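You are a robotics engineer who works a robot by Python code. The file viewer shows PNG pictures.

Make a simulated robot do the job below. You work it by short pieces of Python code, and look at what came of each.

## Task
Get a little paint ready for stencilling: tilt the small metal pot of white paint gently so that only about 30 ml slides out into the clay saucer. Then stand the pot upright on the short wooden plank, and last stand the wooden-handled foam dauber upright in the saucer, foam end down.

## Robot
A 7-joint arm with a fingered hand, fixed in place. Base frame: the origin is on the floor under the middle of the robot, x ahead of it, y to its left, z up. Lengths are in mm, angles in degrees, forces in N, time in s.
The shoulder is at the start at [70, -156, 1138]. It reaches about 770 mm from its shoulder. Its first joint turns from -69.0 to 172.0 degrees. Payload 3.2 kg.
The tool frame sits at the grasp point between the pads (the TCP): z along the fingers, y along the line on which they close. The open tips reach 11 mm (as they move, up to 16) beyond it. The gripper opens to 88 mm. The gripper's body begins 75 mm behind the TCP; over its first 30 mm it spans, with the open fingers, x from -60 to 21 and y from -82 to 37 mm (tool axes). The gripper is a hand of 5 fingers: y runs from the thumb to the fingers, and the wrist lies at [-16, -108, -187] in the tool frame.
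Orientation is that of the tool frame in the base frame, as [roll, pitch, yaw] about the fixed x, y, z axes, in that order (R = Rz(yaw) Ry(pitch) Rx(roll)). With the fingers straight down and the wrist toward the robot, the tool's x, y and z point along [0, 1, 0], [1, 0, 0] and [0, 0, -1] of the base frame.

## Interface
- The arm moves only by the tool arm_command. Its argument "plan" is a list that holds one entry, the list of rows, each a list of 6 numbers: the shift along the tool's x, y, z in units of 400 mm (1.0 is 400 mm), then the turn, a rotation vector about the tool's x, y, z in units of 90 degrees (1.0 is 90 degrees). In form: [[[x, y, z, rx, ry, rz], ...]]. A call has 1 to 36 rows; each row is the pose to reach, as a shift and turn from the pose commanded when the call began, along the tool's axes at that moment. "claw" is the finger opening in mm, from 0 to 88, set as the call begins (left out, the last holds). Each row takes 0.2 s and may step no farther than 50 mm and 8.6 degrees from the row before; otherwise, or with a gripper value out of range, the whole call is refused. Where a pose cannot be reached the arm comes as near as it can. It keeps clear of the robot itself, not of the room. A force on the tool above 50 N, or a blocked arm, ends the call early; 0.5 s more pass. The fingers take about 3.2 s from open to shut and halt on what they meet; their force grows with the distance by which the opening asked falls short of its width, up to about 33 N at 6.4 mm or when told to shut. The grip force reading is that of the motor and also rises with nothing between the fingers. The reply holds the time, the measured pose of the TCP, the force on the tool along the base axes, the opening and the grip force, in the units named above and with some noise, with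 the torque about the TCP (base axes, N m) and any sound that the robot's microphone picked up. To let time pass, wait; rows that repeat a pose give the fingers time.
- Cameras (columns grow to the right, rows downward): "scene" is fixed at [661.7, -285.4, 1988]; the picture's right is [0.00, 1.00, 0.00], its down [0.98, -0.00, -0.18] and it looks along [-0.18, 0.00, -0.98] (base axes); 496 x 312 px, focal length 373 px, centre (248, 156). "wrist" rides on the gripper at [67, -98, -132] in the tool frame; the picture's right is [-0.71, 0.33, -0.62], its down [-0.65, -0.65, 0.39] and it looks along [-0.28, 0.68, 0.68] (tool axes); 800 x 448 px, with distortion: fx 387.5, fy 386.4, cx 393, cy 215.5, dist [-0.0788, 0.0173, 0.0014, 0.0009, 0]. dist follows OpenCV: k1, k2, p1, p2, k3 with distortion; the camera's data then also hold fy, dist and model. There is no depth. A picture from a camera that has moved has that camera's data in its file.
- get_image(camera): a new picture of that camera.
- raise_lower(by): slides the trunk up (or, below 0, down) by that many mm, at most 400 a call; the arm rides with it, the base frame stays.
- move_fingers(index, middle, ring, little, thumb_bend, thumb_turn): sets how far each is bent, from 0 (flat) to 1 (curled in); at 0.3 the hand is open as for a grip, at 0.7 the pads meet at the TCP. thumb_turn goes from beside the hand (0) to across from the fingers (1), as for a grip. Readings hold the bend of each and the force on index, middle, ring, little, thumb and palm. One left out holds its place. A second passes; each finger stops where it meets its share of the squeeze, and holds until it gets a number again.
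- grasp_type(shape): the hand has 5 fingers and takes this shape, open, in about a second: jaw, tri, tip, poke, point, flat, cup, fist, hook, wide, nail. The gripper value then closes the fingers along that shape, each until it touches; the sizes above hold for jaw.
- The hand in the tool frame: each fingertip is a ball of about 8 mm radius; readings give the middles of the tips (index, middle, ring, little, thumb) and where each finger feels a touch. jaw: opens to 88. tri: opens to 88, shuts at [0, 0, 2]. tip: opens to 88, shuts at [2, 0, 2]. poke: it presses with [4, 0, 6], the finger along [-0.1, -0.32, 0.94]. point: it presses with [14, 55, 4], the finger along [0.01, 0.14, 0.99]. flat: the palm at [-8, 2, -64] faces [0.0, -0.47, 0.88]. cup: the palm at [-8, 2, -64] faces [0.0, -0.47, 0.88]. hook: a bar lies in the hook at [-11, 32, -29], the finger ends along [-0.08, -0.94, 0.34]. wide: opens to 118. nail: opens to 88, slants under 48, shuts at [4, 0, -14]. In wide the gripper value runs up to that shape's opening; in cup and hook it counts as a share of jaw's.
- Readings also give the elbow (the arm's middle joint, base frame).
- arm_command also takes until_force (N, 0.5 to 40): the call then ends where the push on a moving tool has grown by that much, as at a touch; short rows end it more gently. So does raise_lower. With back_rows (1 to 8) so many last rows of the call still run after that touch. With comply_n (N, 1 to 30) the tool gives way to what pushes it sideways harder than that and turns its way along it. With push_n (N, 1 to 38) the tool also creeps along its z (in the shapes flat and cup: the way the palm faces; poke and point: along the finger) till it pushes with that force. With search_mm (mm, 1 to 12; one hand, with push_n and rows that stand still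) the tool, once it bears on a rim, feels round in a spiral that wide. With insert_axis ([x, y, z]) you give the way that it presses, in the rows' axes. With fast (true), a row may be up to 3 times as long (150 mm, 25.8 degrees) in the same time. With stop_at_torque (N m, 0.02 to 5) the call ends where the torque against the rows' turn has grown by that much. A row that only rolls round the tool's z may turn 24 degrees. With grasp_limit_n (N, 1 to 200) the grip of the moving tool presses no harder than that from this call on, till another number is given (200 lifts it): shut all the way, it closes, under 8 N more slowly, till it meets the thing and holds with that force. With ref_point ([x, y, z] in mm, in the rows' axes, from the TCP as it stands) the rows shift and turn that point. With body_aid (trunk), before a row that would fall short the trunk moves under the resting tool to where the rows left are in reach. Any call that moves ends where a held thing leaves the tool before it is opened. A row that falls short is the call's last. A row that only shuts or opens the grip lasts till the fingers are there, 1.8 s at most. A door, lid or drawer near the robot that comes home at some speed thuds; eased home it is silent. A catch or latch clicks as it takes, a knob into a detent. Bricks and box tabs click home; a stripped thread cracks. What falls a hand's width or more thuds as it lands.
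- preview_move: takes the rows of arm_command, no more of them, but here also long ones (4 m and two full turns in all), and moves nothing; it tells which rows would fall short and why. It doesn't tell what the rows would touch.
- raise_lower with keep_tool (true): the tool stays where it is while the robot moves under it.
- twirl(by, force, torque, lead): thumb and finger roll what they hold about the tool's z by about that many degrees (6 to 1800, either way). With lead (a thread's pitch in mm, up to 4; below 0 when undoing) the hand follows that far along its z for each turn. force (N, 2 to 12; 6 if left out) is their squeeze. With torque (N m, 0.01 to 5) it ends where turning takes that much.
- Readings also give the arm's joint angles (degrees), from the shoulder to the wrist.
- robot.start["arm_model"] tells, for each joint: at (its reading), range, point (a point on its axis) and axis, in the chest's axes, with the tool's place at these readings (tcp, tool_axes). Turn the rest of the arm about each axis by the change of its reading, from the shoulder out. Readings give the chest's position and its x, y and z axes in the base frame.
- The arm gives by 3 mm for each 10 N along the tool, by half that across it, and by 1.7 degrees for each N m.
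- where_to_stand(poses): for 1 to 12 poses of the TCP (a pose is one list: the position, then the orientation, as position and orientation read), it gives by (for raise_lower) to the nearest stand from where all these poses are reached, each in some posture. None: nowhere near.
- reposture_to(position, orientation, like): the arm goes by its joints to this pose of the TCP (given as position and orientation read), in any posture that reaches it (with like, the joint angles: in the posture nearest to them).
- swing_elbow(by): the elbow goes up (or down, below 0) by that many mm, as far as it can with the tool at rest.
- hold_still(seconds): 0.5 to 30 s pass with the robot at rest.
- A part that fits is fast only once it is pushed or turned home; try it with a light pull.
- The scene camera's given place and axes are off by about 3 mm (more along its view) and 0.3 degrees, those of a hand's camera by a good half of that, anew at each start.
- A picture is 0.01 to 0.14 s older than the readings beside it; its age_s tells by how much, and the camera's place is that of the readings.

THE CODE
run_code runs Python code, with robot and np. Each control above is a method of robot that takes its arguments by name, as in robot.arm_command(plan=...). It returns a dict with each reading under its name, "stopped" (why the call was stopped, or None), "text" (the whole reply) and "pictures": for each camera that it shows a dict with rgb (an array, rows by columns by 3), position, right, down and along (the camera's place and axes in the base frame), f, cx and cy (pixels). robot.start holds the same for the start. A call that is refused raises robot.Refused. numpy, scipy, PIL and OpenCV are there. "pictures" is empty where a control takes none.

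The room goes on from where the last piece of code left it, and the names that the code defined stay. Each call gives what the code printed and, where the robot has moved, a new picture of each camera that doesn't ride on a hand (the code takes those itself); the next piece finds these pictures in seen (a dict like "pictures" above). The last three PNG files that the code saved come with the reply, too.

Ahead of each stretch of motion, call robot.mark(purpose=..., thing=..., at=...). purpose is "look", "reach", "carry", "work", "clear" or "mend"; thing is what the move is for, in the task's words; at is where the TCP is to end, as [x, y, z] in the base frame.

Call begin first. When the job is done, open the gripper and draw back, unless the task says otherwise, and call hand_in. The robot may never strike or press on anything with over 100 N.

Request:
begin()

```text
The code runs in /workdir/runs/start0.
clock: 0.0
position: [327.4, 152.7, 1189.7]
orientation: [-179.9, 0.1, 90.1]
contact_force: [0.7, -0.8, 0.5]
torque: [-0.02, 0.01, -0.02]
opening: 87.9
gripper_force: 0.1
shape: jaw
bend: [0.3, 0.3, 0.3, 0.3, 0.3, 0.98]
finger forces: [0.1, 0.1, 0.0, 0.0, 0.1, 0.1]
fingertips: [[9.5, 49.4, -0.5], [-10.0, 52.9, 2.6], [-27.7, 50.5, -1.0], [-45.4, 48.1, -19.6], [-0.4, -53.0, 2.3]]
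joint angles: [137.9, 8.1, 98.6, 98.0, 102.2, 98.3, -88.4]
elbow: [232.9, -163.0, 1327.1]
trunk travel left (down, up): [-763.0, 77.0]
chest position: [-0.1, -0.4, 1137.0]
chest axes: [[1.0, 0.0004, -0.0003], [-0.0004, 1.0, 0.0003], [0.0003, -0.0003, 1.0]]
at 0 s; pictures: scene
```

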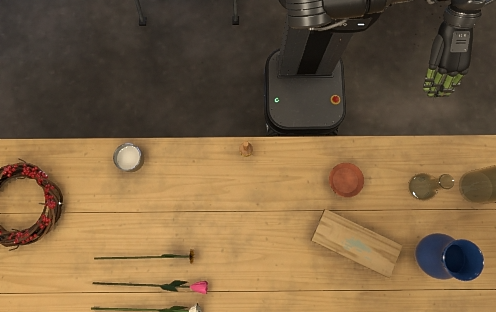

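```python
from PIL import Image
import cv2, json
print({k:v for k,v in robot.start.items() if k not in('pictures','text')})
s=robot.get_image(camera='scene')
print(s.keys())
p=s['pictures']['scene']
print({k:v for k,v in p.items() if k!='rgb'})
Image.fromarray(p['rgb']).resize((1488,936),Image.LANCZOS).save('scene.png')
w=robot.get_image(camera='wrist')['pictures']['wrist']
print({k:v for k,v in w.items() if k!='rgb'})
Image.fromarray(w['rgb']).save('wrist.png')
```

```text
{'stopped': None, 'clock': 0.0, 'position': [327.4, 152.7, 1189.7], 'orientation': [-179.9, 0.1, 90.1], 'contact_force': [0.7, -0.8, 0.5], 'torque': [-0.02, 0.01, -0.02], 'opening': 87.9, 'gripper_force': 0.1, 'shape': 'jaw', 'bend': [0.3, 0.3, 0.3, 0.3, 0.3, 0.98], 'finger forces': [0.1, 0.1, 0.0, 0.0, 0.1, 0.1], 'fingertips': [[9.5, 49.4, -0.5], [-10.0, 52.9, 2.6], [-27.7, 50.5, -1.0], [-45.4, 48.1, -19.6], [-0.4, -53.0, 2.3]], 'joint angles': [137.9, 8.1, 98.6, 98.0, 102.2, 98.3, -88.4], 'elbow': [232.9, -163.0, 1327.1], 'trunk travel left (down, up)': [-763.0, 77.0], 'chest position': [-0.1, -0.4, 1137.0], 'chest axes': [[1.0, 0.0004, -0.0003], [-0.0004, 1.0, 0.0003], [0.0003, -0.0003, 1.0]], 'arm_model': {'at': [137.88, 8.09, 98.59, 98.03, 102.25, 98.31, -88.4], 'range': [[-66.0, 170.0], [-23.0, 147.0], [-147.0, 147.0], [2.0, 144.0], [-164.0, 164.0], [-115.0, 115.0], [-172.0, 172.0]], 'point': [[69.6, -89.7, 0.3], [69.6, -155.4, 0.3], [119.1, -165.8, 55.1], [234.1, -162.8, 188.6], [241.8, -67.1, 219.4], [219.2, 136.4, 239.6], [252.3, 136.4, 195.7]], 'axis': [[0.0, -1.0, 0.0003], [0.7419, -0.0002, -0.6705], [0.6638, -0.1405, 0.7346], [-0.7477, -0.1477, 0.6474], [-0.1101, 0.989, 0.0985], [-0.7986, -0.029, -0.6012], [0.6014, 0.0004, -0.7989]], 'slides': [False, False, False, False, False, False, False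], 'tcp': [326.9, 152.6, 52.8], 'tool_axes': [[-0.0011, 1.0, -0.0003], [1.0, 0.0011, -0.0005], [-0.0005, -0.0003, -1.0]]}}
dict_keys(['stopped', 'text', 'taken', 'pictures'])
{'position': array([ 661.7, -285.4, 1988. ]), 'right': array([0.0039, 1.    , 0.    ]), 'down': array([ 0.9833, -0.0038, -0.1818]), 'along': array([-1.818e-01,  7.000e-04, -9.833e-01]), 'f': 373.0, 'cx': 248.0, 'cy': 156.0, 'age_s': 0.051}
{'position': array([ 229.4,  219.3, 1322.1]), 'right': array([ 0.3334, -0.7069,  0.6238]), 'down': array([-0.6535, -0.6502, -0.3875]), 'along': array([ 0.6795, -0.2784, -0.6787]), 'f': 387.5, 'cx': 393.0, 'cy': 215.5, 'fy': 386.4, 'dist': array([-0.0788,  0.0173,  0.0014,  0.0009,  0.    ]), 'model': 'radial', 'age_s': 0.029}
at 0 s; pictures: scene.png, wrist.png
```

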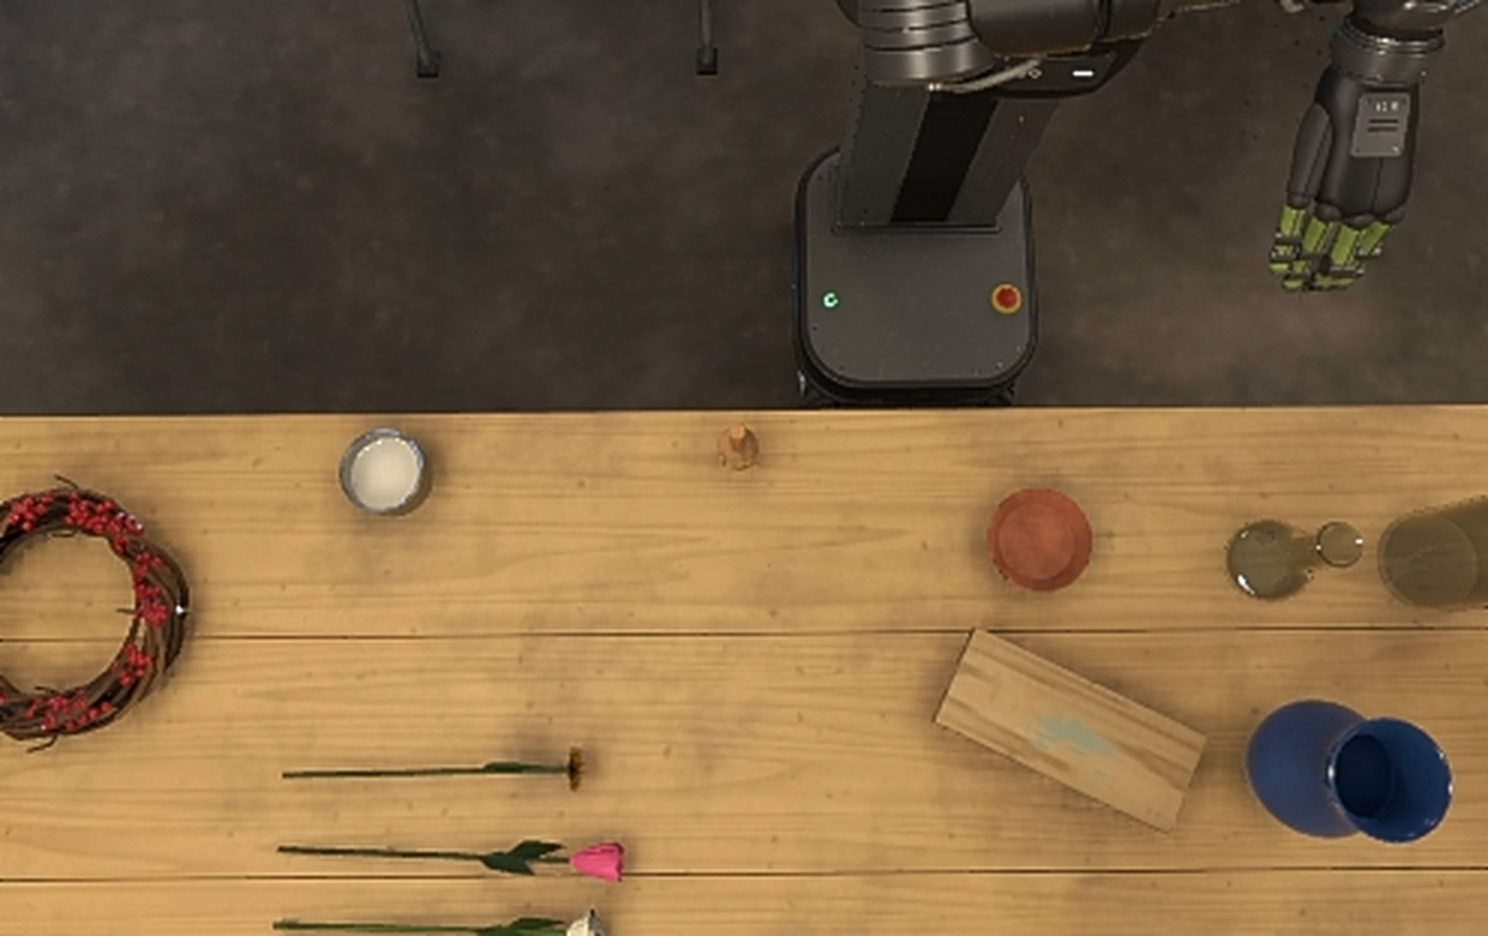

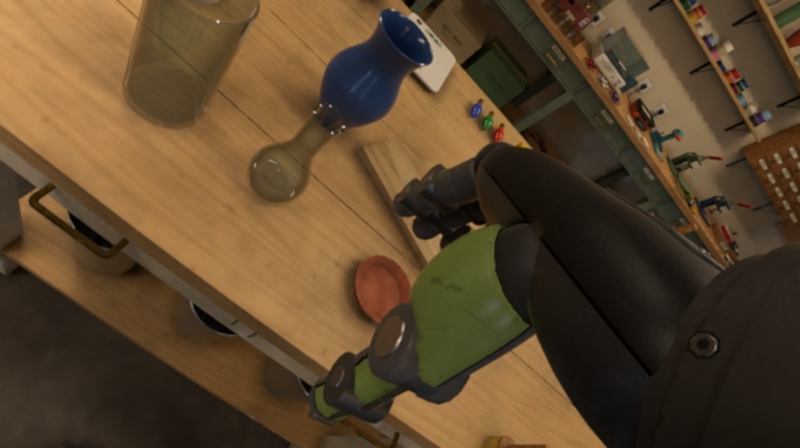

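```python
from scipy.spatial.transform import Rotation as Rot, Slerp
from scipy.optimize import least_squares
def grab(cam,n=6):
    ps=[robot.get_image(camera=cam)['pictures'][cam] for i in range(n)]
    p=dict(ps[-1]); p['rgb']=np.mean([q['rgb'].astype(float) for q in ps],0)
    for k in ('position','right','down','along'): p[k]=np.mean([q[k] for q in ps],0)
    return p
def Kof(p): return np.array([[p['f'],0,p['cx']],[0,p.get('fy',p['f']),p['cy']],[0,0,1.]])
def Rof(p):
    R=np.array([p['right'],p['down'],p['along']]).T
    u,s,v=np.linalg.svd(R); return u@v
def ray(p,u,v):
    d=np.array(p.get('dist',np.zeros(5)),float)
    x=cv2.undistortPoints(np.array([[[u,v]]],float),Kof(p),d)[0,0]
    r=Rof(p)@np.array([x[0],x[1],1]); return r/np.linalg.norm(r)
def onz(p,u,v,z):
    r=ray(p,u,v); return p['position']+r*(z-p['position'][2])/r[2]
def proj(p,P):
    P=np.atleast_2d(np.array(P,float)); Q=(P-p['position'])@Rof(p)
    d=np.array(p.get('dist',np.zeros(5)),float)
    return cv2.projectPoints(Q,np.zeros(3),np.zeros(3),Kof(p),d)[0][:,0]
def tri(obs):
    A=np.zeros((3,3));b=np.zeros(3)
    for p,u,v in obs:
        r=ray(p,u,v);M=np.eye(3)-np.outer(r,r);A+=M;b+=M@p['position']
    X=np.linalg.solve(A,b)
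    return X,[np.round(proj(p,X)[0]-[u,v],1) for p,u,v in obs]
from PIL import ImageDraw
def crop(p,x0,y0,x1,y1,s,name=None,pts=None,gain=1.0,grid=10):
    im=Image.fromarray(np.clip(p['rgb'][y0:y1,x0:x1]*gain,0,255).astype(np.uint8)).resize(((x1-x0)*s,(y1-y0)*s),Image.BICUBIC)
    d=ImageDraw.Draw(im)
    for x in range(-(-x0//grid)*grid,x1,grid):
        X=(x-x0+.5)*s; d.line([X,0,X,8],fill='cyan'); d.text((X+2,8),str(x),fill='cyan')
    for y in range(-(-y0//grid)*grid,y1,grid):
        Y=(y-y0+.5)*s; d.line([0,Y,8,Y],fill='cyan'); d.text((10,Y-5),str(y),fill='cyan')
    if pts is not None:
        for u,v in pts:
            X=(u-x0+.5)*s;Y=(v-y0+.5)*s; d.ellipse([X-1,Y-1,X+1,Y+1],fill=(0,255,0))
    if name: im.save(name)
    return im
def hcat(ims,name):
    W=sum(i.width for i in ims);H=max(i.height for i in ims);o=Image.new('RGB',(W,H));x=0
    for i in ims:o.paste(i,(x,0));x+=i.width
    o.save(name)
S0=grab('scene',10);W0=grab('wrist',10)
hcat([crop(S0,105,133,155,183,10),crop(S0,222,125,272,175,10),crop(S0,321,155,371,205,10)],'a.png')
crop(W0,330,120,450,340,5,'b.png',gain=1.4)
hcat([crop(S0,300,195,420,290,7),crop(W0,470,400,570,448,7,gain=1.4)],'c.png')
print(robot.get_image(camera='scene')['text'])
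```

```text
taken
at 0 s; pictures: a.png, b.png, c.png
```

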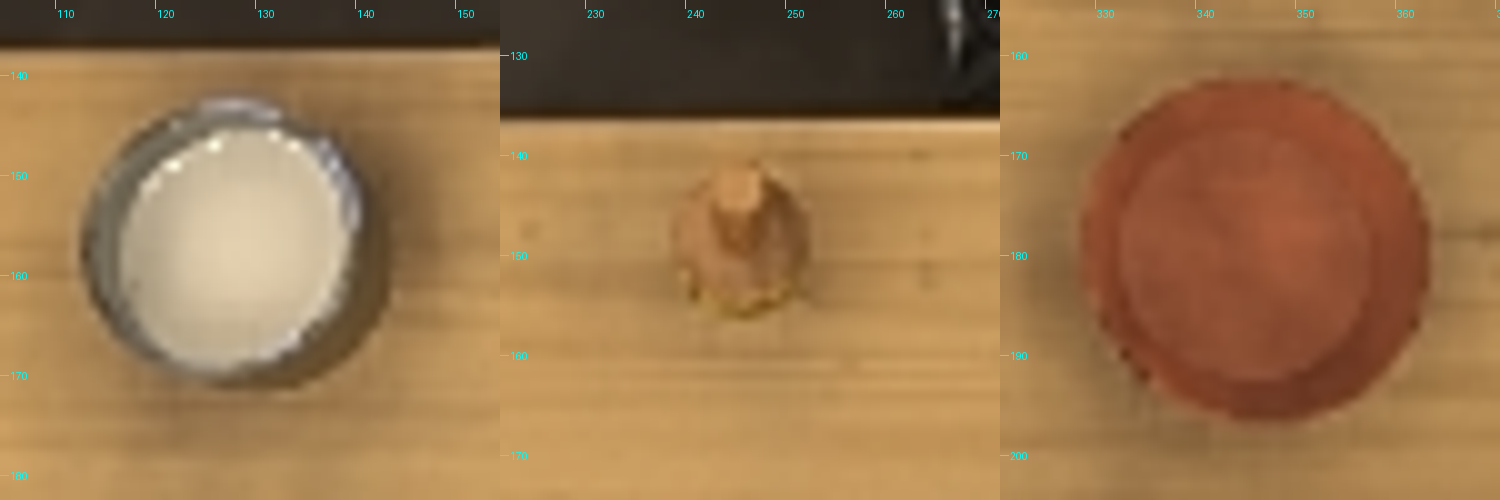

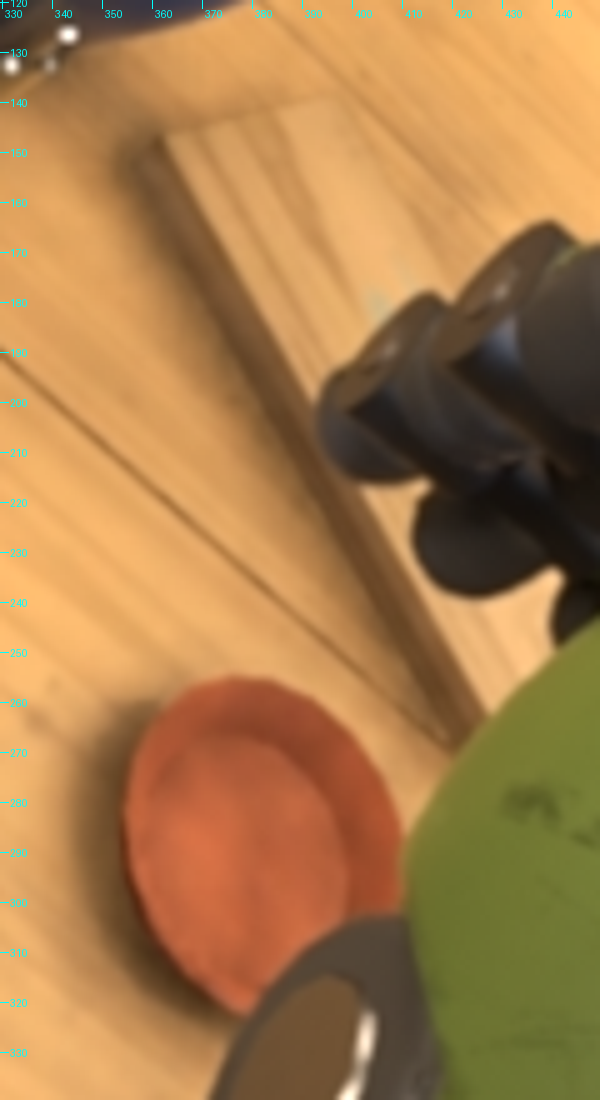

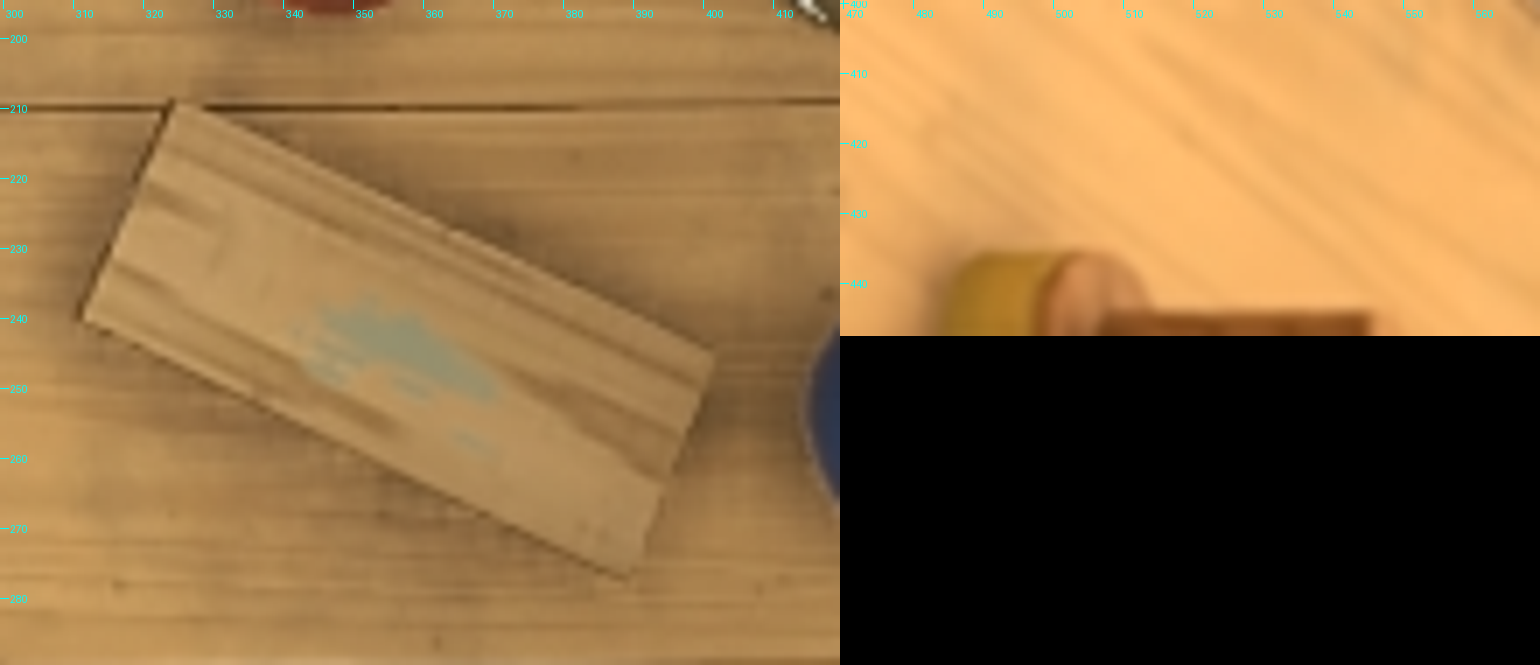

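```python
np.set_printoptions(precision=2,suppress=True,linewidth=160)
print('plank corner',tri([(S0,401.8,245),(W0,362,146.3)]))
print('plank corner2',tri([(S0,389.7,277.3),(W0,396.5,138)]))
print('saucer rim c',tri([(S0,346,179.4),(W0,382.5,289.5)]))
print('saucer floor c',tri([(S0,345,179.8),(W0,377.5,292)]))
print('dauber top',tri([(S0,245.3,143.2),(W0,543,450)]))
# seam line
for z in (780,800,820,840,860):
    print(z,onz(S0,300,210,z),onz(S0,415,209,z),onz(W0,330,190,z),onz(W0,418,267,z))
```

```text
plank corner (array([719.75, 151.67, 901.71]), [array([0.4, 0.2]), array([0.2, 0.6])])
plank corner2 (array([807.13, 110.31, 899.98]), [array([-0.1, -0. ]), array([-0. , -0.1])])
saucer rim c (array([531.51,   4.99, 893.96]), [array([0.3, 0.3]), array([0.2, 0.8])])
saucer floor c (array([531.11,   4.93, 881.98]), [array([0.3, 0.2]), array([0.1, 0.7])])
dauber top (array([ 438.84, -291.09,  969.71]), [array([0.4, 0.6]), array([0.5, 1.6])])
780 [ 615.15 -118.42  780.  ] [613.41 250.72 780.  ] [709.47 133.05 780.  ] [ 711.58 -103.4   780.  ]
800 [ 615.92 -121.19  800.  ] [614.21 241.85 800.  ] [691.76 136.23 800.  ] [693.79 -91.49 800.  ]
820 [ 616.69 -123.95  820.  ] [615.01 232.97 820.  ] [674.05 139.41 820.  ] [676.   -79.59 820.  ]
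840 [ 617.46 -126.72  840.  ] [615.8 224.1 840. ] [656.34 142.59 840.  ] [658.21 -67.68 840.  ]
860 [ 618.23 -129.48  860.  ] [616.6  215.22 860.  ] [638.63 145.78 860.  ] [640.42 -55.78 860.  ]
at 0 s; pictures: none, as the robot has not moved
```

```python
ZT=883
print('pot',onz(S0,126.5,156.3,930),onz(S0,131,158.5,ZT))
PL=[onz(S0,*uv,901) for uv in [(324.7,208.7),(401.8,245),(389.7,277.3),(311.3,239.7)]];print(np.array(PL),np.mean(PL,0))
print('bud',onz(S0,420,186.5,ZT+25),'blue',onz(S0,437,256,ZT+60))
def RD(h,tilt=0):
    # fingers down, tool y heading h (deg from base x); tilt>0 lowers tool +x side
    return Rot.from_euler('xyz',[180,0,90+h],degrees=True)*Rot.from_euler('y',-tilt,degrees=True)
print(RD(0,30).as_matrix())
def pose6(P,R): return [float(v) for v in list(P)+list(R.as_euler('xyz',degrees=True))]
CMD=[np.array(robot.start['position'],float),Rot.from_euler('xyz',robot.start['orientation'],degrees=True)]
def rows_of(poses):
    P0,R0=CMD
    return [[float(v) for v in np.r_[R0.inv().apply(np.array(P)-P0)/400,(R0.inv()*R).as_rotvec(degrees=True)/90]] for P,R in poses]
def show(r,keys=('stopped','clock','position','orientation','contact_force','torque','opening','gripper_force','finger forces','joint angles','elbow')):
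    print({k:r.get(k) for k in keys})
LAST=[None]
def run(poses,quiet=False,**kw):
    r=robot.arm_command(plan=[rows_of(poses)],**kw)
    LAST[0]=r
    if r['stopped']:
        CMD[0]=np.array(r['position'],float);CMD[1]=Rot.from_euler('xyz',r['orientation'],degrees=True);print(r['text'])
    else:
        CMD[0]=np.array(poses[-1][0],float);CMD[1]=poses[-1][1]
        if not quiet: show(r)
    return r
from scipy.interpolate import PchipInterpolator
def path(way,step=40,ang=7,nmin=2,start=None,ease=0.3):
    way=[tuple(start or CMD)]+list(way)
    Ps=np.array([w[0] for w in way],float);Rs=Rot.concatenate([w[1] for w in way])
    d=[max(np.linalg.norm(Ps[i+1]-Ps[i])/step,np.degrees((Rs[i].inv()*Rs[i+1]).magnitude())/ang,1e-3) for i in range(len(way)-1)]
    s=np.r_[0,np.cumsum(d)];f=PchipInterpolator(s,Ps);g=Slerp(s,Rs)
    n=max(nmin,int(np.ceil(s[-1])))
    while True:
        t=(np.arange(n)+.5)/n;v=np.minimum(1,np.minimum(t,1-t)/ease);v=np.sin(v*np.pi/2)
        u=np.clip(np.r_[0,np.cumsum(v)/v.sum()]*s[-1],0,s[-1])
        P=f(u);R=g(u)
        if np.linalg.norm(np.diff(P,axis=0),axis=1).max()<=step*1.02 and np.degrees((R[:-1].inv()*R[1:]).magnitude()).max()<=ang*1.02:break
        n+=1
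    return [(P[i],R[i]) for i in range(1,n+1)]
for nm,P,R in [('pot',[467,-637,908],RD(-50)),('pour',[531,-30,960],RD(15,45)),('pour',[531,-30,960],RD(15,70)),('plank',[711,25,926],RD(15)),('plank',[695,-8,926],RD(15)),('daub',[440,-291,955],RD(-15))]:
    print(nm,robot.where_to_stand(poses=[pose6(P,R)])['text'])
pp=path([([345,-200,1140],RD(-25)),([365,-500,1060],RD(-50))],step=48)
print(len(pp),robot.preview_move(plan=[rows_of(pp)])['text'])
# wrist camera in tool frame
Rs_=Rot.from_euler('xyz',robot.start['orientation'],degrees=True)
CT=Rs_.inv().apply(W0['position']-np.array(robot.start['position']));RT=Rs_.inv().as_matrix()@Rof(W0)
def wcam(P,R):
    q=dict(W0);q['position']=np.array(P)+R.apply(CT);M=R.as_matrix()@RT;q['right'],q['down'],q['along']=M.T;return q
for P,R in [([365,-500,1060],RD(-50)),([365,-520,1040],RD(-50)),([450,-617,1000],RD(-50)),([467,-637,980],RD(-50))]:
    print(proj(wcam(P,R),[[467,-637,930],[467,-637,883]]).ravel())
```

```text
pot [ 465.61 -635.06  930.  ] [ 463.68 -636.68  883.  ]
[[ 616.37  -63.7   901.  ]
 [ 719.32  150.92  901.  ]
 [ 807.11  110.16  901.  ]
 [ 703.63 -105.44  901.  ]] [711.61  22.99 901.  ]
bud [553.93 213.93 908.  ] blue [746.54 227.32 943.  ]
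[[ 0.    1.    0.  ]
 [ 0.87 -0.   -0.5 ]
 [-0.5   0.   -0.87]]
pot by: 0.0
pour by: 0.0
pour by: 0.0
plank by: None
plank by: None
daub by: 0.0
18 every row is in reach
fingertips at the last pose, as now bent (base frame): [[404.0, -533.0, 1060.0], [390.0, -546.0, 1056.0], [376.0, -557.0, 1060.0], [359.0, -566.0, 1079.0], [331.0, -460.0, 1057.0]]
[372.36 191.41 346.58 210.37]
[368.89 182.9  341.56 203.91]
[332.16 280.53 298.17 298.51]
[330.36 307.57 292.34 324.1 ]
at 0 s; pictures: scene
```

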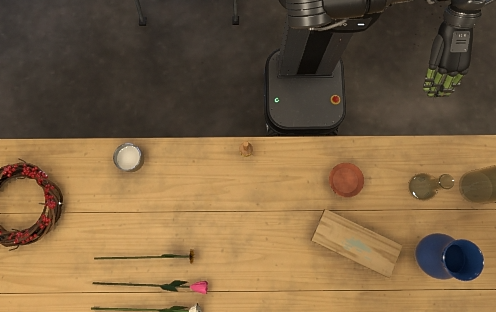

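```python
AM=robot.start['arm_model'];Q0=np.array(AM['at']);PT=np.array(AM['point']);AX=np.array(AM['axis']);RG=np.array(AM['range'])
def fk(q,cz=1137):
    R=Rot.identity();t=np.zeros(3);pts=[]
    for i in range(7):
        pts.append(R.apply(PT[i])+t)
        Ri=Rot.from_rotvec(AX[i]/np.linalg.norm(AX[i])*np.radians(q[i]-Q0[i]))
        t=t+R.apply(PT[i]-Ri.apply(PT[i]));R=R*Ri
    o=np.array([0,0,cz])
    return R.apply(AM['tcp'])+t+o,R*Rot.from_matrix(np.array(AM['tool_axes']).T),np.array(pts)+o
for e in (2,10,20,30,40):
    q=Q0.copy();q[3]=e;_,_,pts=fk(q);print(e,np.linalg.norm(pts[5]-pts[1]))
for t in (0,-10,-15,-20,-25,-30):
    off=RD(0,t).apply([-16,-108,-187]);a=np.degrees(np.arctan2(-off[1],-off[0]))
    out=[]
    for P in ([711,23,926],[698,-5,926],[685,-32,926]):
        h=np.degrees(np.arctan2(P[1]+156,P[0]-70))-a
        w=np.array(P)+RD(h,t).apply([-16,-108,-187])
        out.append((round(h),round(np.linalg.norm(w-[70,-156,1138])),robot.where_to_stand(poses=[pose6(P,RD(h,t))])['text']))
    print(t,out)
```

```text
2 552.0374779047922
10 553.9603906237977
20 552.6047000704561
30 547.0834058705578
40 537.4397596721757
0 [(7, 557, 'by: None'), (5, 537, 'by: None'), (3, 519, 'by: 0.0')]
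-10 [(-8, 548, 'by: None'), (-11, 529, 'by: None'), (-13, 510, 'by: 0.0')]
-15 [(-15, 541, 'by: None'), (-17, 522, 'by: 0.0'), (-19, 503, 'by: 0.0')]
-20 [(-21, 533, 'by: None'), (-23, 514, 'by: 0.0'), (-25, 495, 'by: 0.0')]
-25 [(-25, 525, 'by: 0.0'), (-27, 505, 'by: 0.0'), (-29, 487, 'by: 0.0')]
-30 [(-29, 517, 'by: 0.0'), (-31, 497, 'by: 0.0'), (-33, 479, 'by: 0.0')]
at 0 s; pictures: scene
```

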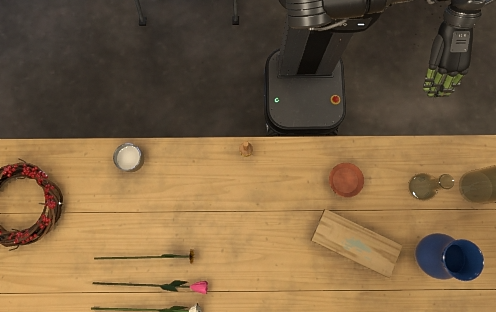

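```python
P1=[395,-505,1040];R1=RD(-58,-15)
print(proj(wcam(P1,R1),[[465,-636,930],[465,-636,883]]).ravel())
pp=path([([355,-200,1130],RD(-30,-8)),(P1,R1)],step=48)
t=robot.preview_move(plan=[rows_of(pp)])['text'];print(len(pp),t)
if t.startswith('every'):
    robot.mark(purpose='reach',thing='small metal pot of white paint',at=[465,-636,910])
    r=run(pp)
    W1=grab('wrist',10);S1=grab('scene',4)
    crop(W1,0,0,800,448,2,'a.png',grid=50,gain=1.2)
```

```text
[402.45 214.22 382.12 239.62]
18 every row is in reach
fingertips at the last pose, as now bent (base frame): [[428.0, -543.0, 1042.0], [415.0, -554.0, 1034.0], [398.0, -563.0, 1033.0], [377.0, -571.0, 1047.0], [367.0, -460.0, 1037.0]]
{'stopped': None, 'clock': 4.7, 'position': [394.5, -506.7, 1038.9], 'orientation': [179.8, -15.4, 32.3], 'contact_force': [0.3, 0.1, 0.0], 'torque': [-0.01, 0.01, 0.02], 'opening': 87.9, 'gripper_force': 0.1, 'finger forces': [0.0, 0.0, 0.0, 0.0, 0.0, 0.1], 'joint angles': [127.3, 113.9, 78.0, 108.7, 61.9, 81.7, -125.8], 'elbow': [11.4, -393.0, 1086.0]}
at 5 s; pictures: scene, a.png
```

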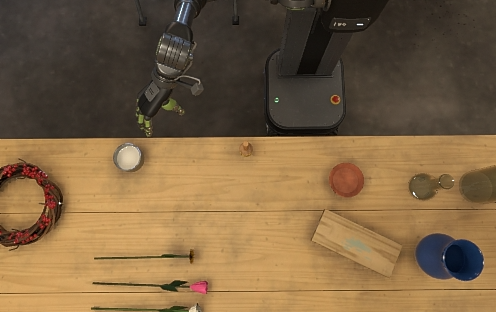

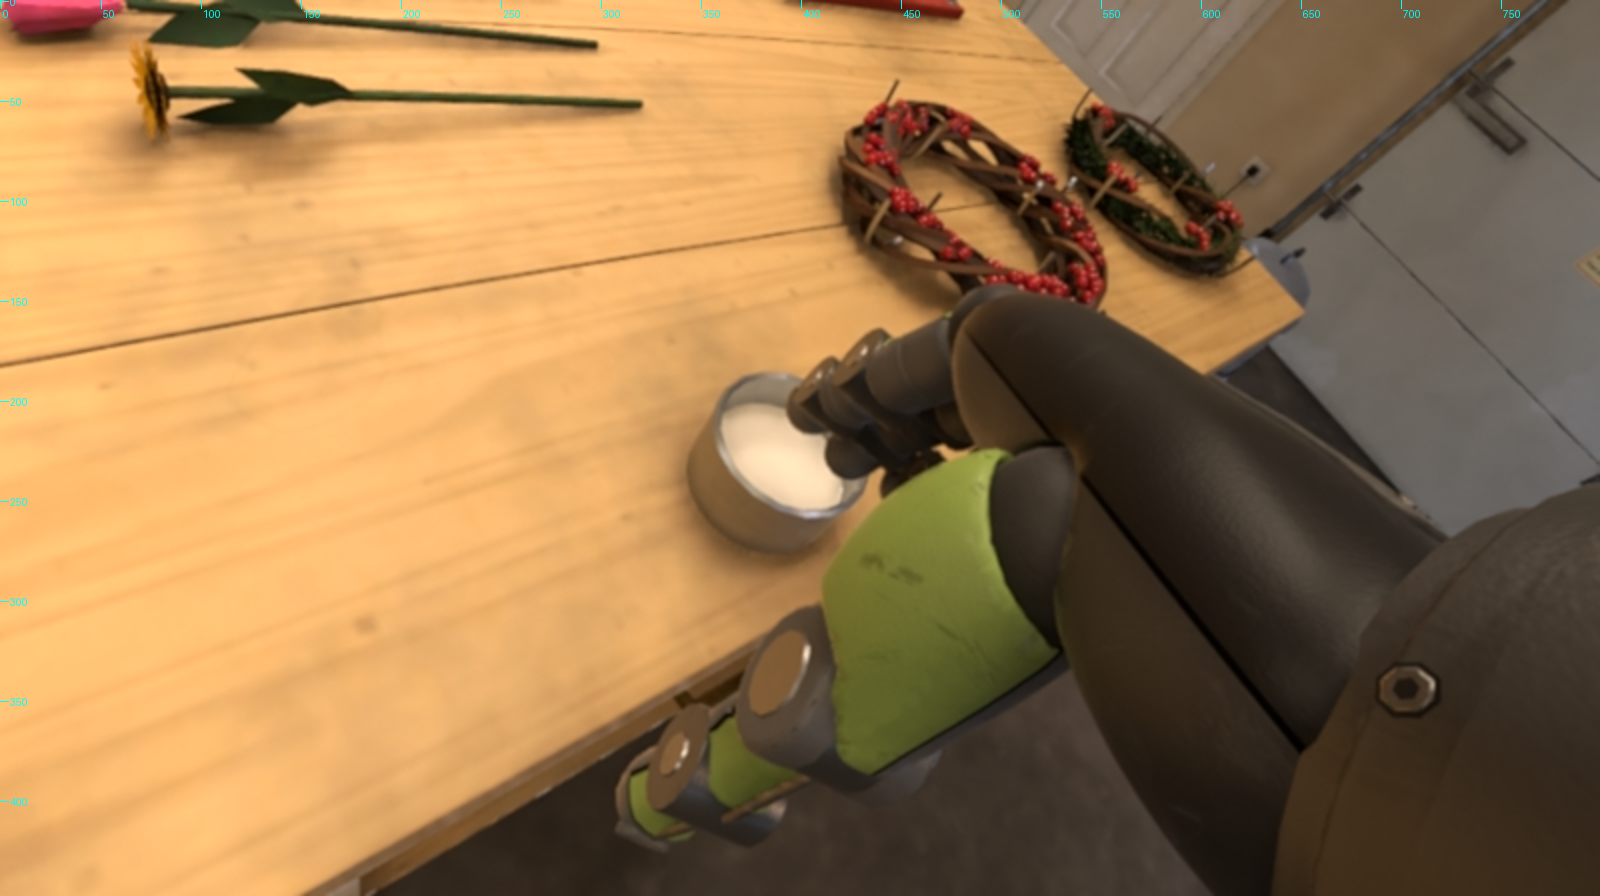

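```python
crop(W1,335,175,445,285,10,'a.png',gain=1.2)
crop(S0,108,137,150,177,24,'b.png',gain=1.2,grid=5)
for z in (878,883,888):
    print(z,onz(S0,80,212,z),onz(S0,200,211,z),onz(W1,0,182.3,z),onz(W1,420,112.5,z))
print(tri([(S0,94,258),(W1,320,51.5)]),tri([(S0,92.7,283),(W1,298,22)]))
```

```text
878 [ 622.25 -779.94  878.  ] [ 620.7  -426.65  878.  ] [ 625.11 -368.17  878.  ] [ 622.94 -824.13  878.  ]
883 [ 622.42 -777.71  883.  ] [ 620.89 -426.01  883.  ] [ 620.92 -368.82  883.  ] [ 618.79 -817.32  883.  ]
888 [ 622.6  -775.48  888.  ] [ 621.07 -425.38  888.  ] [ 616.73 -369.47  888.  ] [ 614.63 -810.5   888.  ]
(array([ 753.43, -726.93,  882.7 ]), [array([0.2, 0.1]), array([0.4, 0. ])]) (array([ 821.87, -726.93,  881.6 ]), [array([-0.1, -0. ]), array([-0.1, -0. ])])
at 5 s; pictures: a.png, b.png
```

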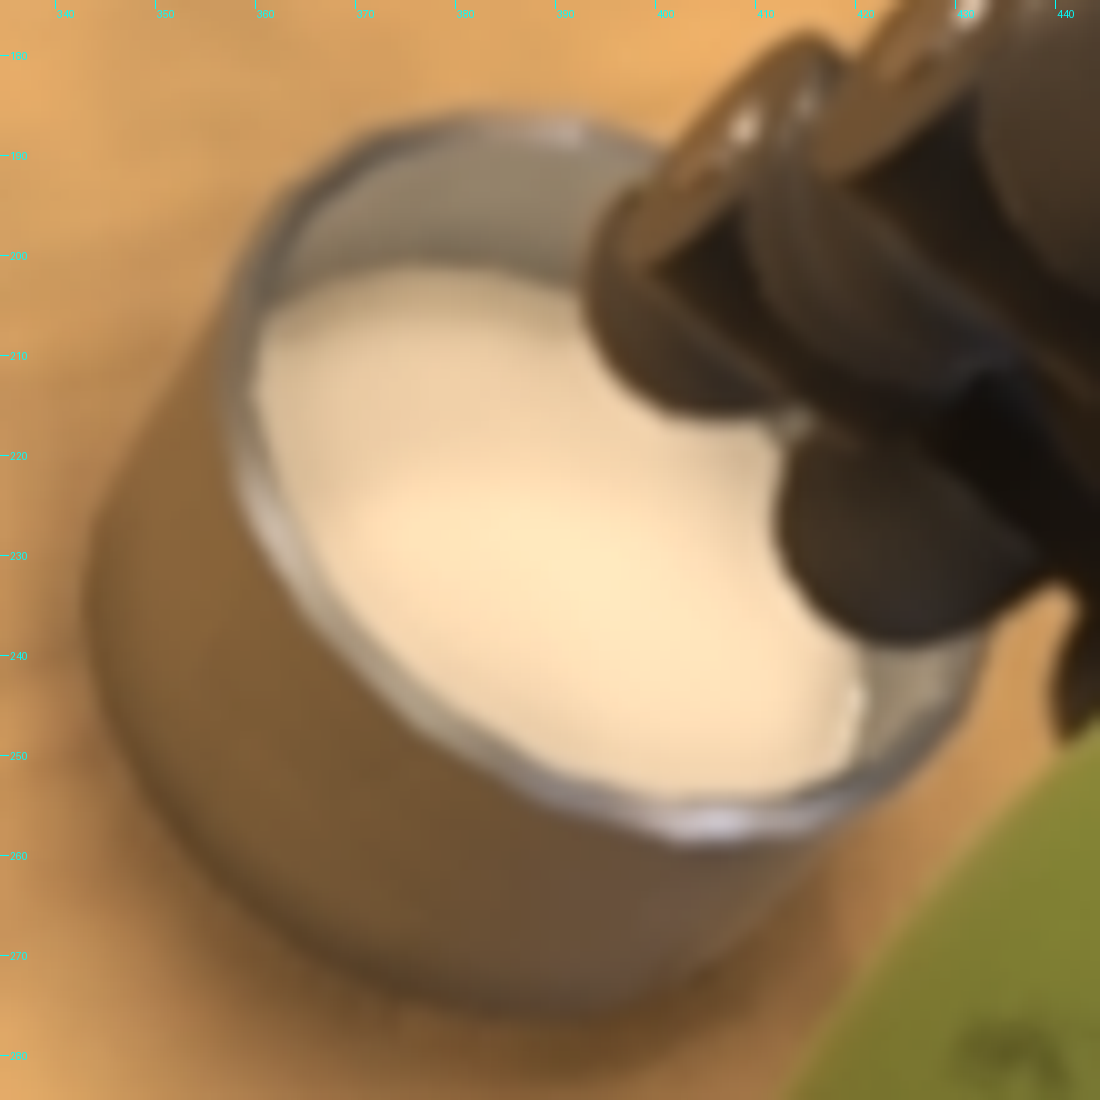

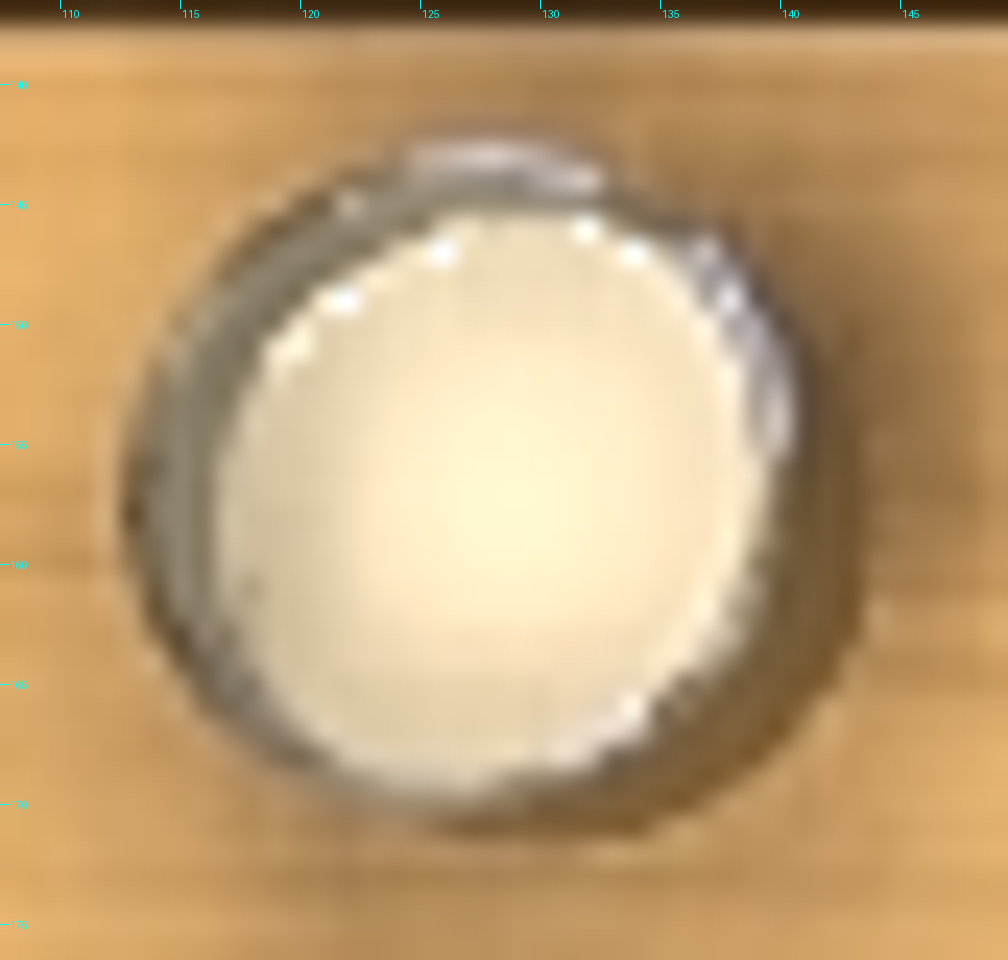

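```python
def uncrop(pts,x0,y0,s): return np.array(pts,float)/s-0.5+[x0,y0]
def circ(c,r,R=None,n=240):
    a=np.linspace(0,2*np.pi,n+1);q=np.c_[r*np.cos(a),r*np.sin(a),0*a]
    return np.array(c)+(q if R is None else R.apply(q))
def cdist(p,P,pts):
    uv=proj(p,P);A=uv[:-1];B=uv[1:];D=B-A;out=[]
    for q in pts:
        t=np.clip(((q-A)*D).sum(1)/(D*D).sum(1),0,1);e=q-(A+t[:,None]*D);d=np.linalg.norm(e,axis=1);i=d.argmin()
        out.append(d[i]*np.sign(D[i,0]*e[i,1]-D[i,1]*e[i,0]))
    return np.array(out)
rim1=uncrop([(650,147),(580,118),(470,108),(370,125),(285,185),(235,265),(215,370),(232,490),(300,615),(410,725),(540,803),(690,842),(820,828),(920,770),(975,690)],335,175,10)
bot1=uncrop([(100,510),(83,600),(100,705),(160,820),(250,915),(370,985),(500,1020),(600,1020),(690,985)],335,175,10)
inn1=uncrop([(258,390),(280,490),(340,600),(440,695),(560,770),(700,797),(800,790),(480,143),(390,158),(320,210)],335,175,10)
lev1=uncrop([(275,302),(330,275),(420,262),(500,268),(570,287),(868,690),(855,755)],335,175,10)
rimS=uncrop([(120,500),(150,360),(250,220),(480,135),(720,245),(797,420),(160,650),(290,780)],108,137,24)
botS=uncrop([(866,520),(850,660),(760,780),(600,842)],108,137,24)
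def res(x):
    cx,cy,zr,rr,rb,ri,zl,zb=x
    return np.r_[cdist(W1,circ([cx,cy,zr],rr),rim1),cdist(W1,circ([cx,cy,zb],rb),bot1),cdist(W1,circ([cx,cy,zr],ri),inn1),cdist(W1,circ([cx,cy,zl],ri),lev1),cdist(S0,circ([cx,cy,zr],rr),rimS),cdist(S0,circ([cx,cy,zb],rb),botS)]
f=least_squares(res,[465,-636,930,40,39,37,915,882]);print(f.x,f.fun.std());print(f.fun)
```

```text
[ 466.36 -636.39  919.09   40.79   39.6    36.67  898.68  879.62] 0.48197499093505236
[-0.95 -0.13 -0.    0.42 -0.01 -0.23 -0.1   0.44  0.36  0.1   0.08  0.06 -0.25 -0.61 -0.85 -0.11  0.15  0.19  0.07  0.01 -0.23 -0.05  0.47  0.42 -0.06 -0.06
  0.05 -0.4   0.07 -0.45 -0.11 -0.11  0.53  0.08  0.29  0.2  -0.18 -0.15 -0.09  0.1   0.18  0.72  1.01  1.45  1.43  0.48 -0.3   0.19 -0.26 -0.93 -0.54 -0.49
 -0.86]
at 5 s; pictures: none, as the robot has not moved
```

```python
POT=np.array([466.4,-636.4]);HG=-58
ux=RD(HG).apply([1,0,0]);uy=RD(HG).apply([0,1,0])
G=np.r_[POT,903]+2*ux
robot.mark(purpose='reach',thing='small metal pot of white paint',at=[float(v) for v in G])
r=robot.grasp_type(shape='wide');print(r['fingertips'],r['bend'])
pp=path([(G+[-12,22,82],R1),(G+[0,0,50],R1)],step=35)
r=run(pp,claw=108);print(r['fingertips'],r['bend'])
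W2=grab('wrist',10);S2=grab('scene',4)
pts=np.r_[proj(W2,circ([*POT,919.1],40.8,n=60)),proj(W2,circ([*POT,879.6],39.6,n=60)),proj(W2,circ([*POT,898.7],36.7,n=60))]
crop(W2,220,170,480,430,4,'a.png',grid=20,gain=1.2,pts=pts)
```

```text
[[9.1, 62.7, -7.4], [-10.2, 65.7, -6.0], [-27.9, 62.4, -5.8], [-47.3, 57.4, -28.1], [0.0, -68.3, -3.8]] [0.18, 0.21, 0.2, 0.12, 0.0, 0.96]
{'stopped': None, 'clock': 7.5, 'position': [466.3, -635.5, 952.1], 'orientation': [-179.6, -15.1, 31.8], 'contact_force': [-0.1, 0.7, 0.2], 'torque': [-0.01, 0.03, -0.01], 'opening': 108.4, 'gripper_force': 0.0, 'finger forces': [0.1, 0.1, 0.0, 0.0, 0.0, 0.1], 'joint angles': [119.6, 87.6, 56.9, 58.3, 85.2, 49.0, -143.6], 'elbow': [107.5, -400.9, 1143.1]}
[[9.0, 58.7, -7.1], [-10.5, 61.3, -2.8], [-27.6, 60.7, -6.5], [-48.2, 56.1, -27.1], [0.0, -61.4, -2.9]] [0.25, 0.24, 0.24, 0.15, 0.0, 0.97]
at 8 s; pictures: scene, a.png
```

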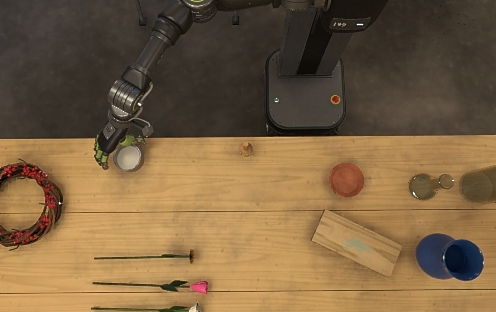

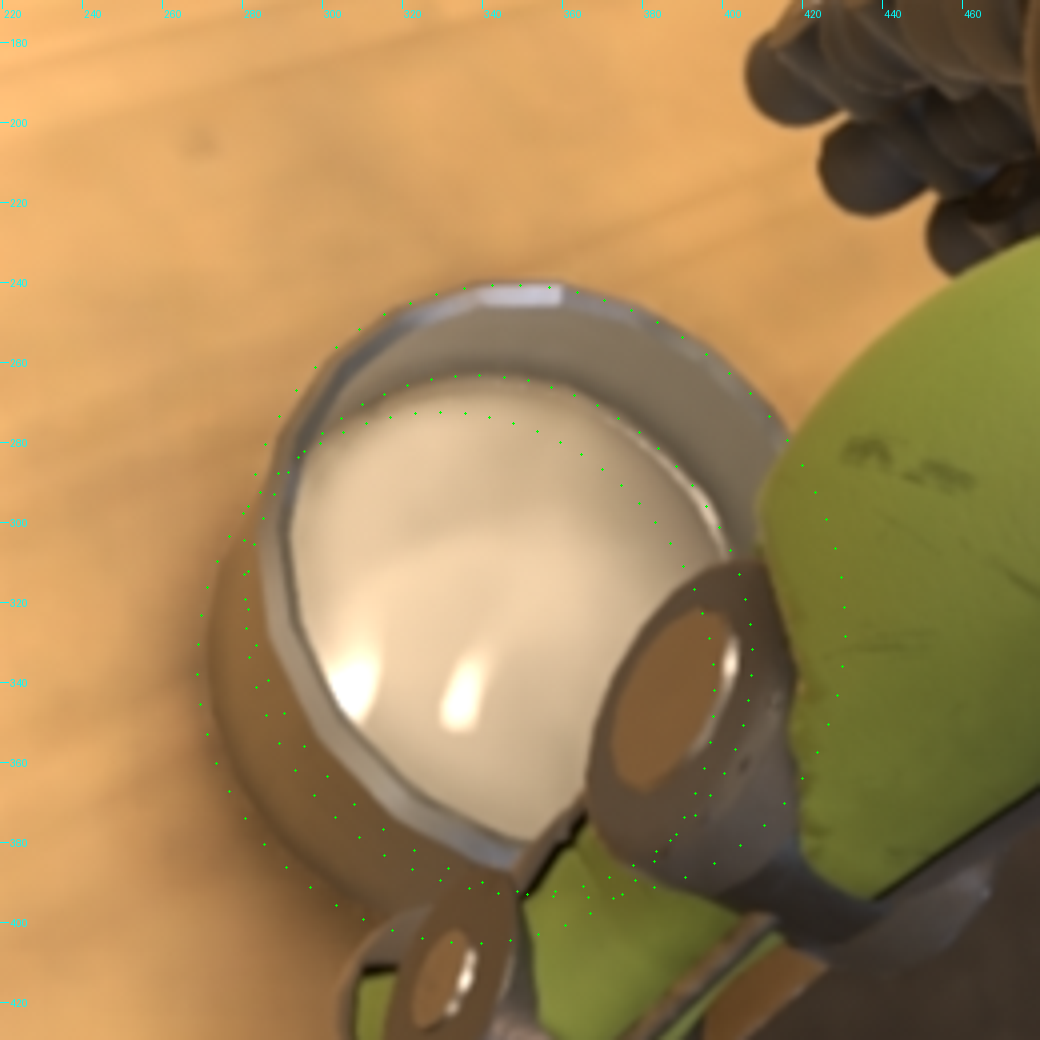

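```python
rim2=uncrop([(785,425),(720,355),(650,307),(563,283),(478,283),(400,305),(330,358),(282,440),(261,540),(268,635),(320,735),(400,815),(490,865)],220,170,4)
inn2=uncrop([(562,308),(482,308),(410,335),(345,380),(305,450),(291,530),(302,620),(345,710),(410,785),(480,830)],220,170,4)
bot2=uncrop([(222,570),(208,650),(215,730),(255,810),(310,870),(370,910)],220,170,4)
lev2=uncrop([(345,415),(400,385),(480,372),(560,388),(640,428),(700,485),(727,545)],220,170,4)
def shifted(p,d):
    q=dict(p);q['position']=p['position']+d;return q
def res(x):
    cx,cy,zr,rr,rb,ri,zl,zb=x[:8];A=shifted(W1,x[8:11]);S=shifted(S0,x[11:14])
    o=[]
    for W,a,b,c,d in ((A,rim1,bot1,inn1,lev1),(W2,rim2,bot2,inn2,lev2)):
        o+=[cdist(W,circ([cx,cy,zr],rr),a),cdist(W,circ([cx,cy,zb],rb),b),cdist(W,circ([cx,cy,zr],ri),c),cdist(W,circ([cx,cy,zl],ri),d)]
    return np.r_[np.concatenate(o),.5*cdist(S,circ([cx,cy,zr],rr),rimS),.5*cdist(S,circ([cx,cy,zb],rb),botS),x[8:11]/1.5,x[11:14]/5]
f=least_squares(res,[465,-636,920,40,39,37,900,882,0,0,0,0,0,0]);print(f.x,f.fun.std())
cx,cy,zr,rr,rb,ri,zl,zb=f.x[:8]
pts=np.r_[proj(W2,circ([cx,cy,zr],rr,n=60)),proj(W2,circ([cx,cy,zr],ri,n=60)),proj(W2,circ([cx,cy,zb],rb,n=60)),proj(W2,circ([cx,cy,zl],ri,n=60))]
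crop(W2,260,225,430,405,6,'a.png',grid=20,gain=1.2,pts=pts)
Rm=Rot.from_euler('xyz',r['orientation'],degrees=True)
print(proj(W2,np.array(r['position'])+Rm.apply(r['fingertips'])))
```

```text
[ 467.32 -639.74  916.13   41.11   40.34   37.28  894.26  876.11   -0.37   -0.48    0.24    3.42   -0.4    -0.55] 0.42382405070881213
[[419.73 185.65]
 [439.98 209.61]
 [464.75 227.46]
 [516.57 243.64]
 [329.02 420.03]]
at 8 s; pictures: a.png
```

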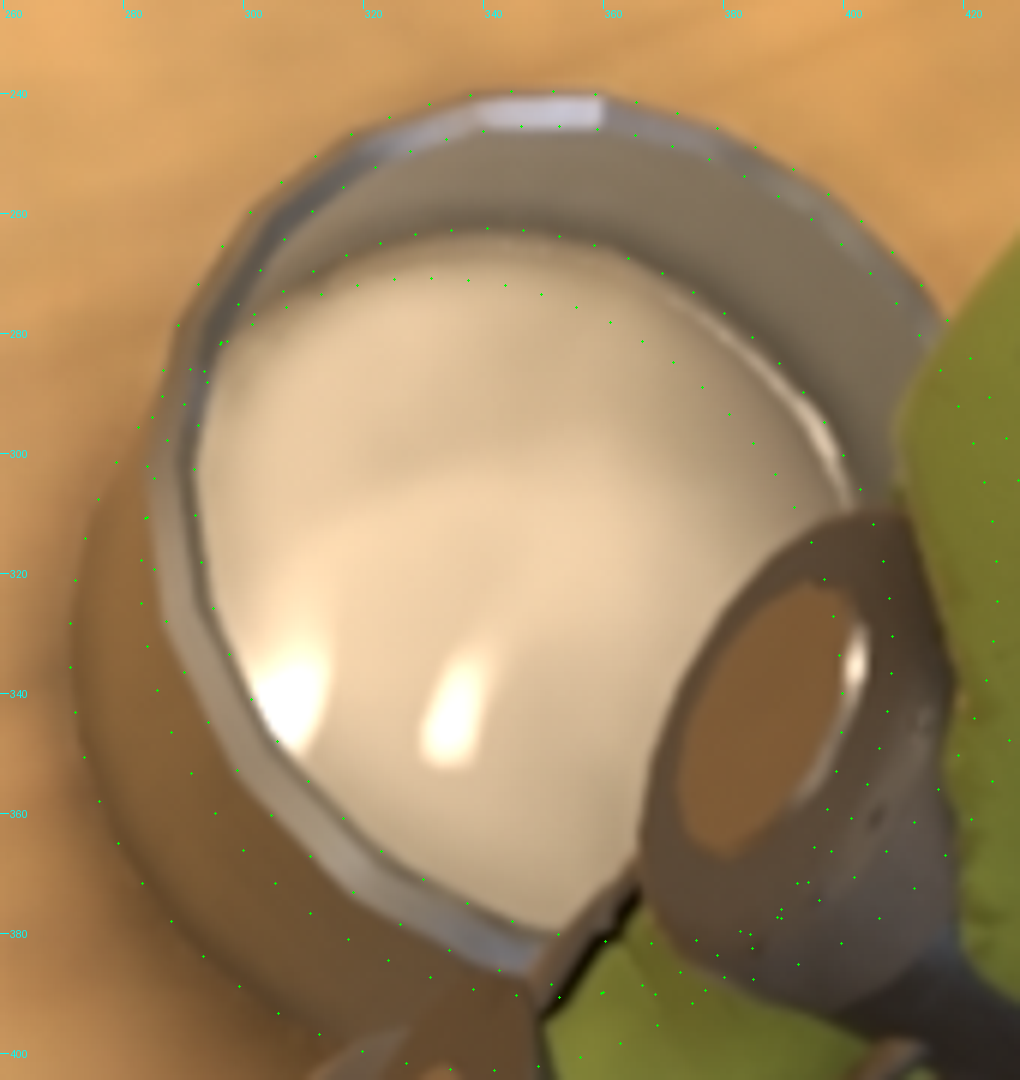

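```python
POT=np.array([466.8,-638.3]);G=np.r_[POT,901]+2*ux
robot.mark(purpose='reach',thing='small metal pot of white paint',at=[float(v) for v in G])
r=run(path([(G,R1)],step=12),claw=100,until_force=6);print(r['fingertips'])
if not r['stopped']:
    r=run([(G,R1)],claw=72,grasp_limit_n=16);print(r['text'])
W3=grab('wrist',6)
crop(W3,240,140,560,448,3,'a.png',grid=20,gain=1.2)
```

```text
{'stopped': None, 'clock': 10.6, 'position': [469.8, -638.4, 899.0], 'orientation': [-179.6, -15.1, 31.7], 'contact_force': [0.6, 0.6, 0.3], 'torque': [-0.01, -0.03, -0.01], 'opening': 100.3, 'gripper_force': 0.1, 'finger forces': [0.0, 0.0, 0.0, 0.0, 0.1, 0.0], 'joint angles': [111.8, 84.3, 51.2, 55.0, 94.0, 38.5, -143.9], 'elbow': [121.1, -401.0, 1138.8]}
[[8.8, 56.1, -5.3], [-9.5, 58.2, 0.0], [-27.2, 58.2, -5.4], [-46.6, 52.1, -23.4], [0.2, -59.5, -0.8]]
{'stopped': None, 'clock': 12.0, 'position': [469.5, -636.1, 900.1], 'orientation': [-179.5, -15.2, 31.7], 'contact_force': [0.4, -1.1, 1.1], 'torque': [0.11, 0.02, 0.0], 'opening': 77.2, 'gripper_force': 15.4, 'finger forces': [12.5, 5.0, 0.0, 0.0, 17.7, 0.2], 'joint angles': [112.1, 84.5, 51.3, 55.2, 93.9, 38.9, -143.9], 'elbow': [119.7, -399.6, 1139.0]}
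clock: 12.0
position: [469.5, -636.1, 900.1]
orientation: [-179.5, -15.2, 31.7]
contact_force: [0.4, -1.1, 1.1]
mean force: [0.12, -0.04, 0.9]
torque: [0.11, 0.02, 0.0]
opening: 77.2
gripper_force: 15.4
shape: wide
bend: [0.35, 0.38, 0.42, 0.42, 0.34, 0.98]
finger forces: [12.5, 5.0, 0.0, 0.0, 17.7, 0.2]
fingertips: [[8.9, 45.6, 0.6], [-10.1, 42.6, 3.7], [-27.3, 39.2, 0.5], [-44.0, 37.9, -15.8], [0.1, -47.2, 2.6]]
touch: [[7.7, 34.5, -18.9], [-10.2, 37.3, 3.7], -, -, [1.9, -41.3, -18.9]]
joint angles: [112.1, 84.5, 51.3, 55.2, 93.9, 38.9, -143.9]
elbow: [119.7, -399.6, 1139.0]
joints allow a turn about the tool's z of: [50.0, -10.0]
trunk travel left (down, up): [-763.0, 77.0]
chest position: [-0.2, -1.8, 1136.6]
chest axes: [[1.0, 0.0, 0.0], [0.0, 1.0, 0.0021], [0.0, -0.0021, 1.0]]
at 12 s; pictures: scene, a.png
```

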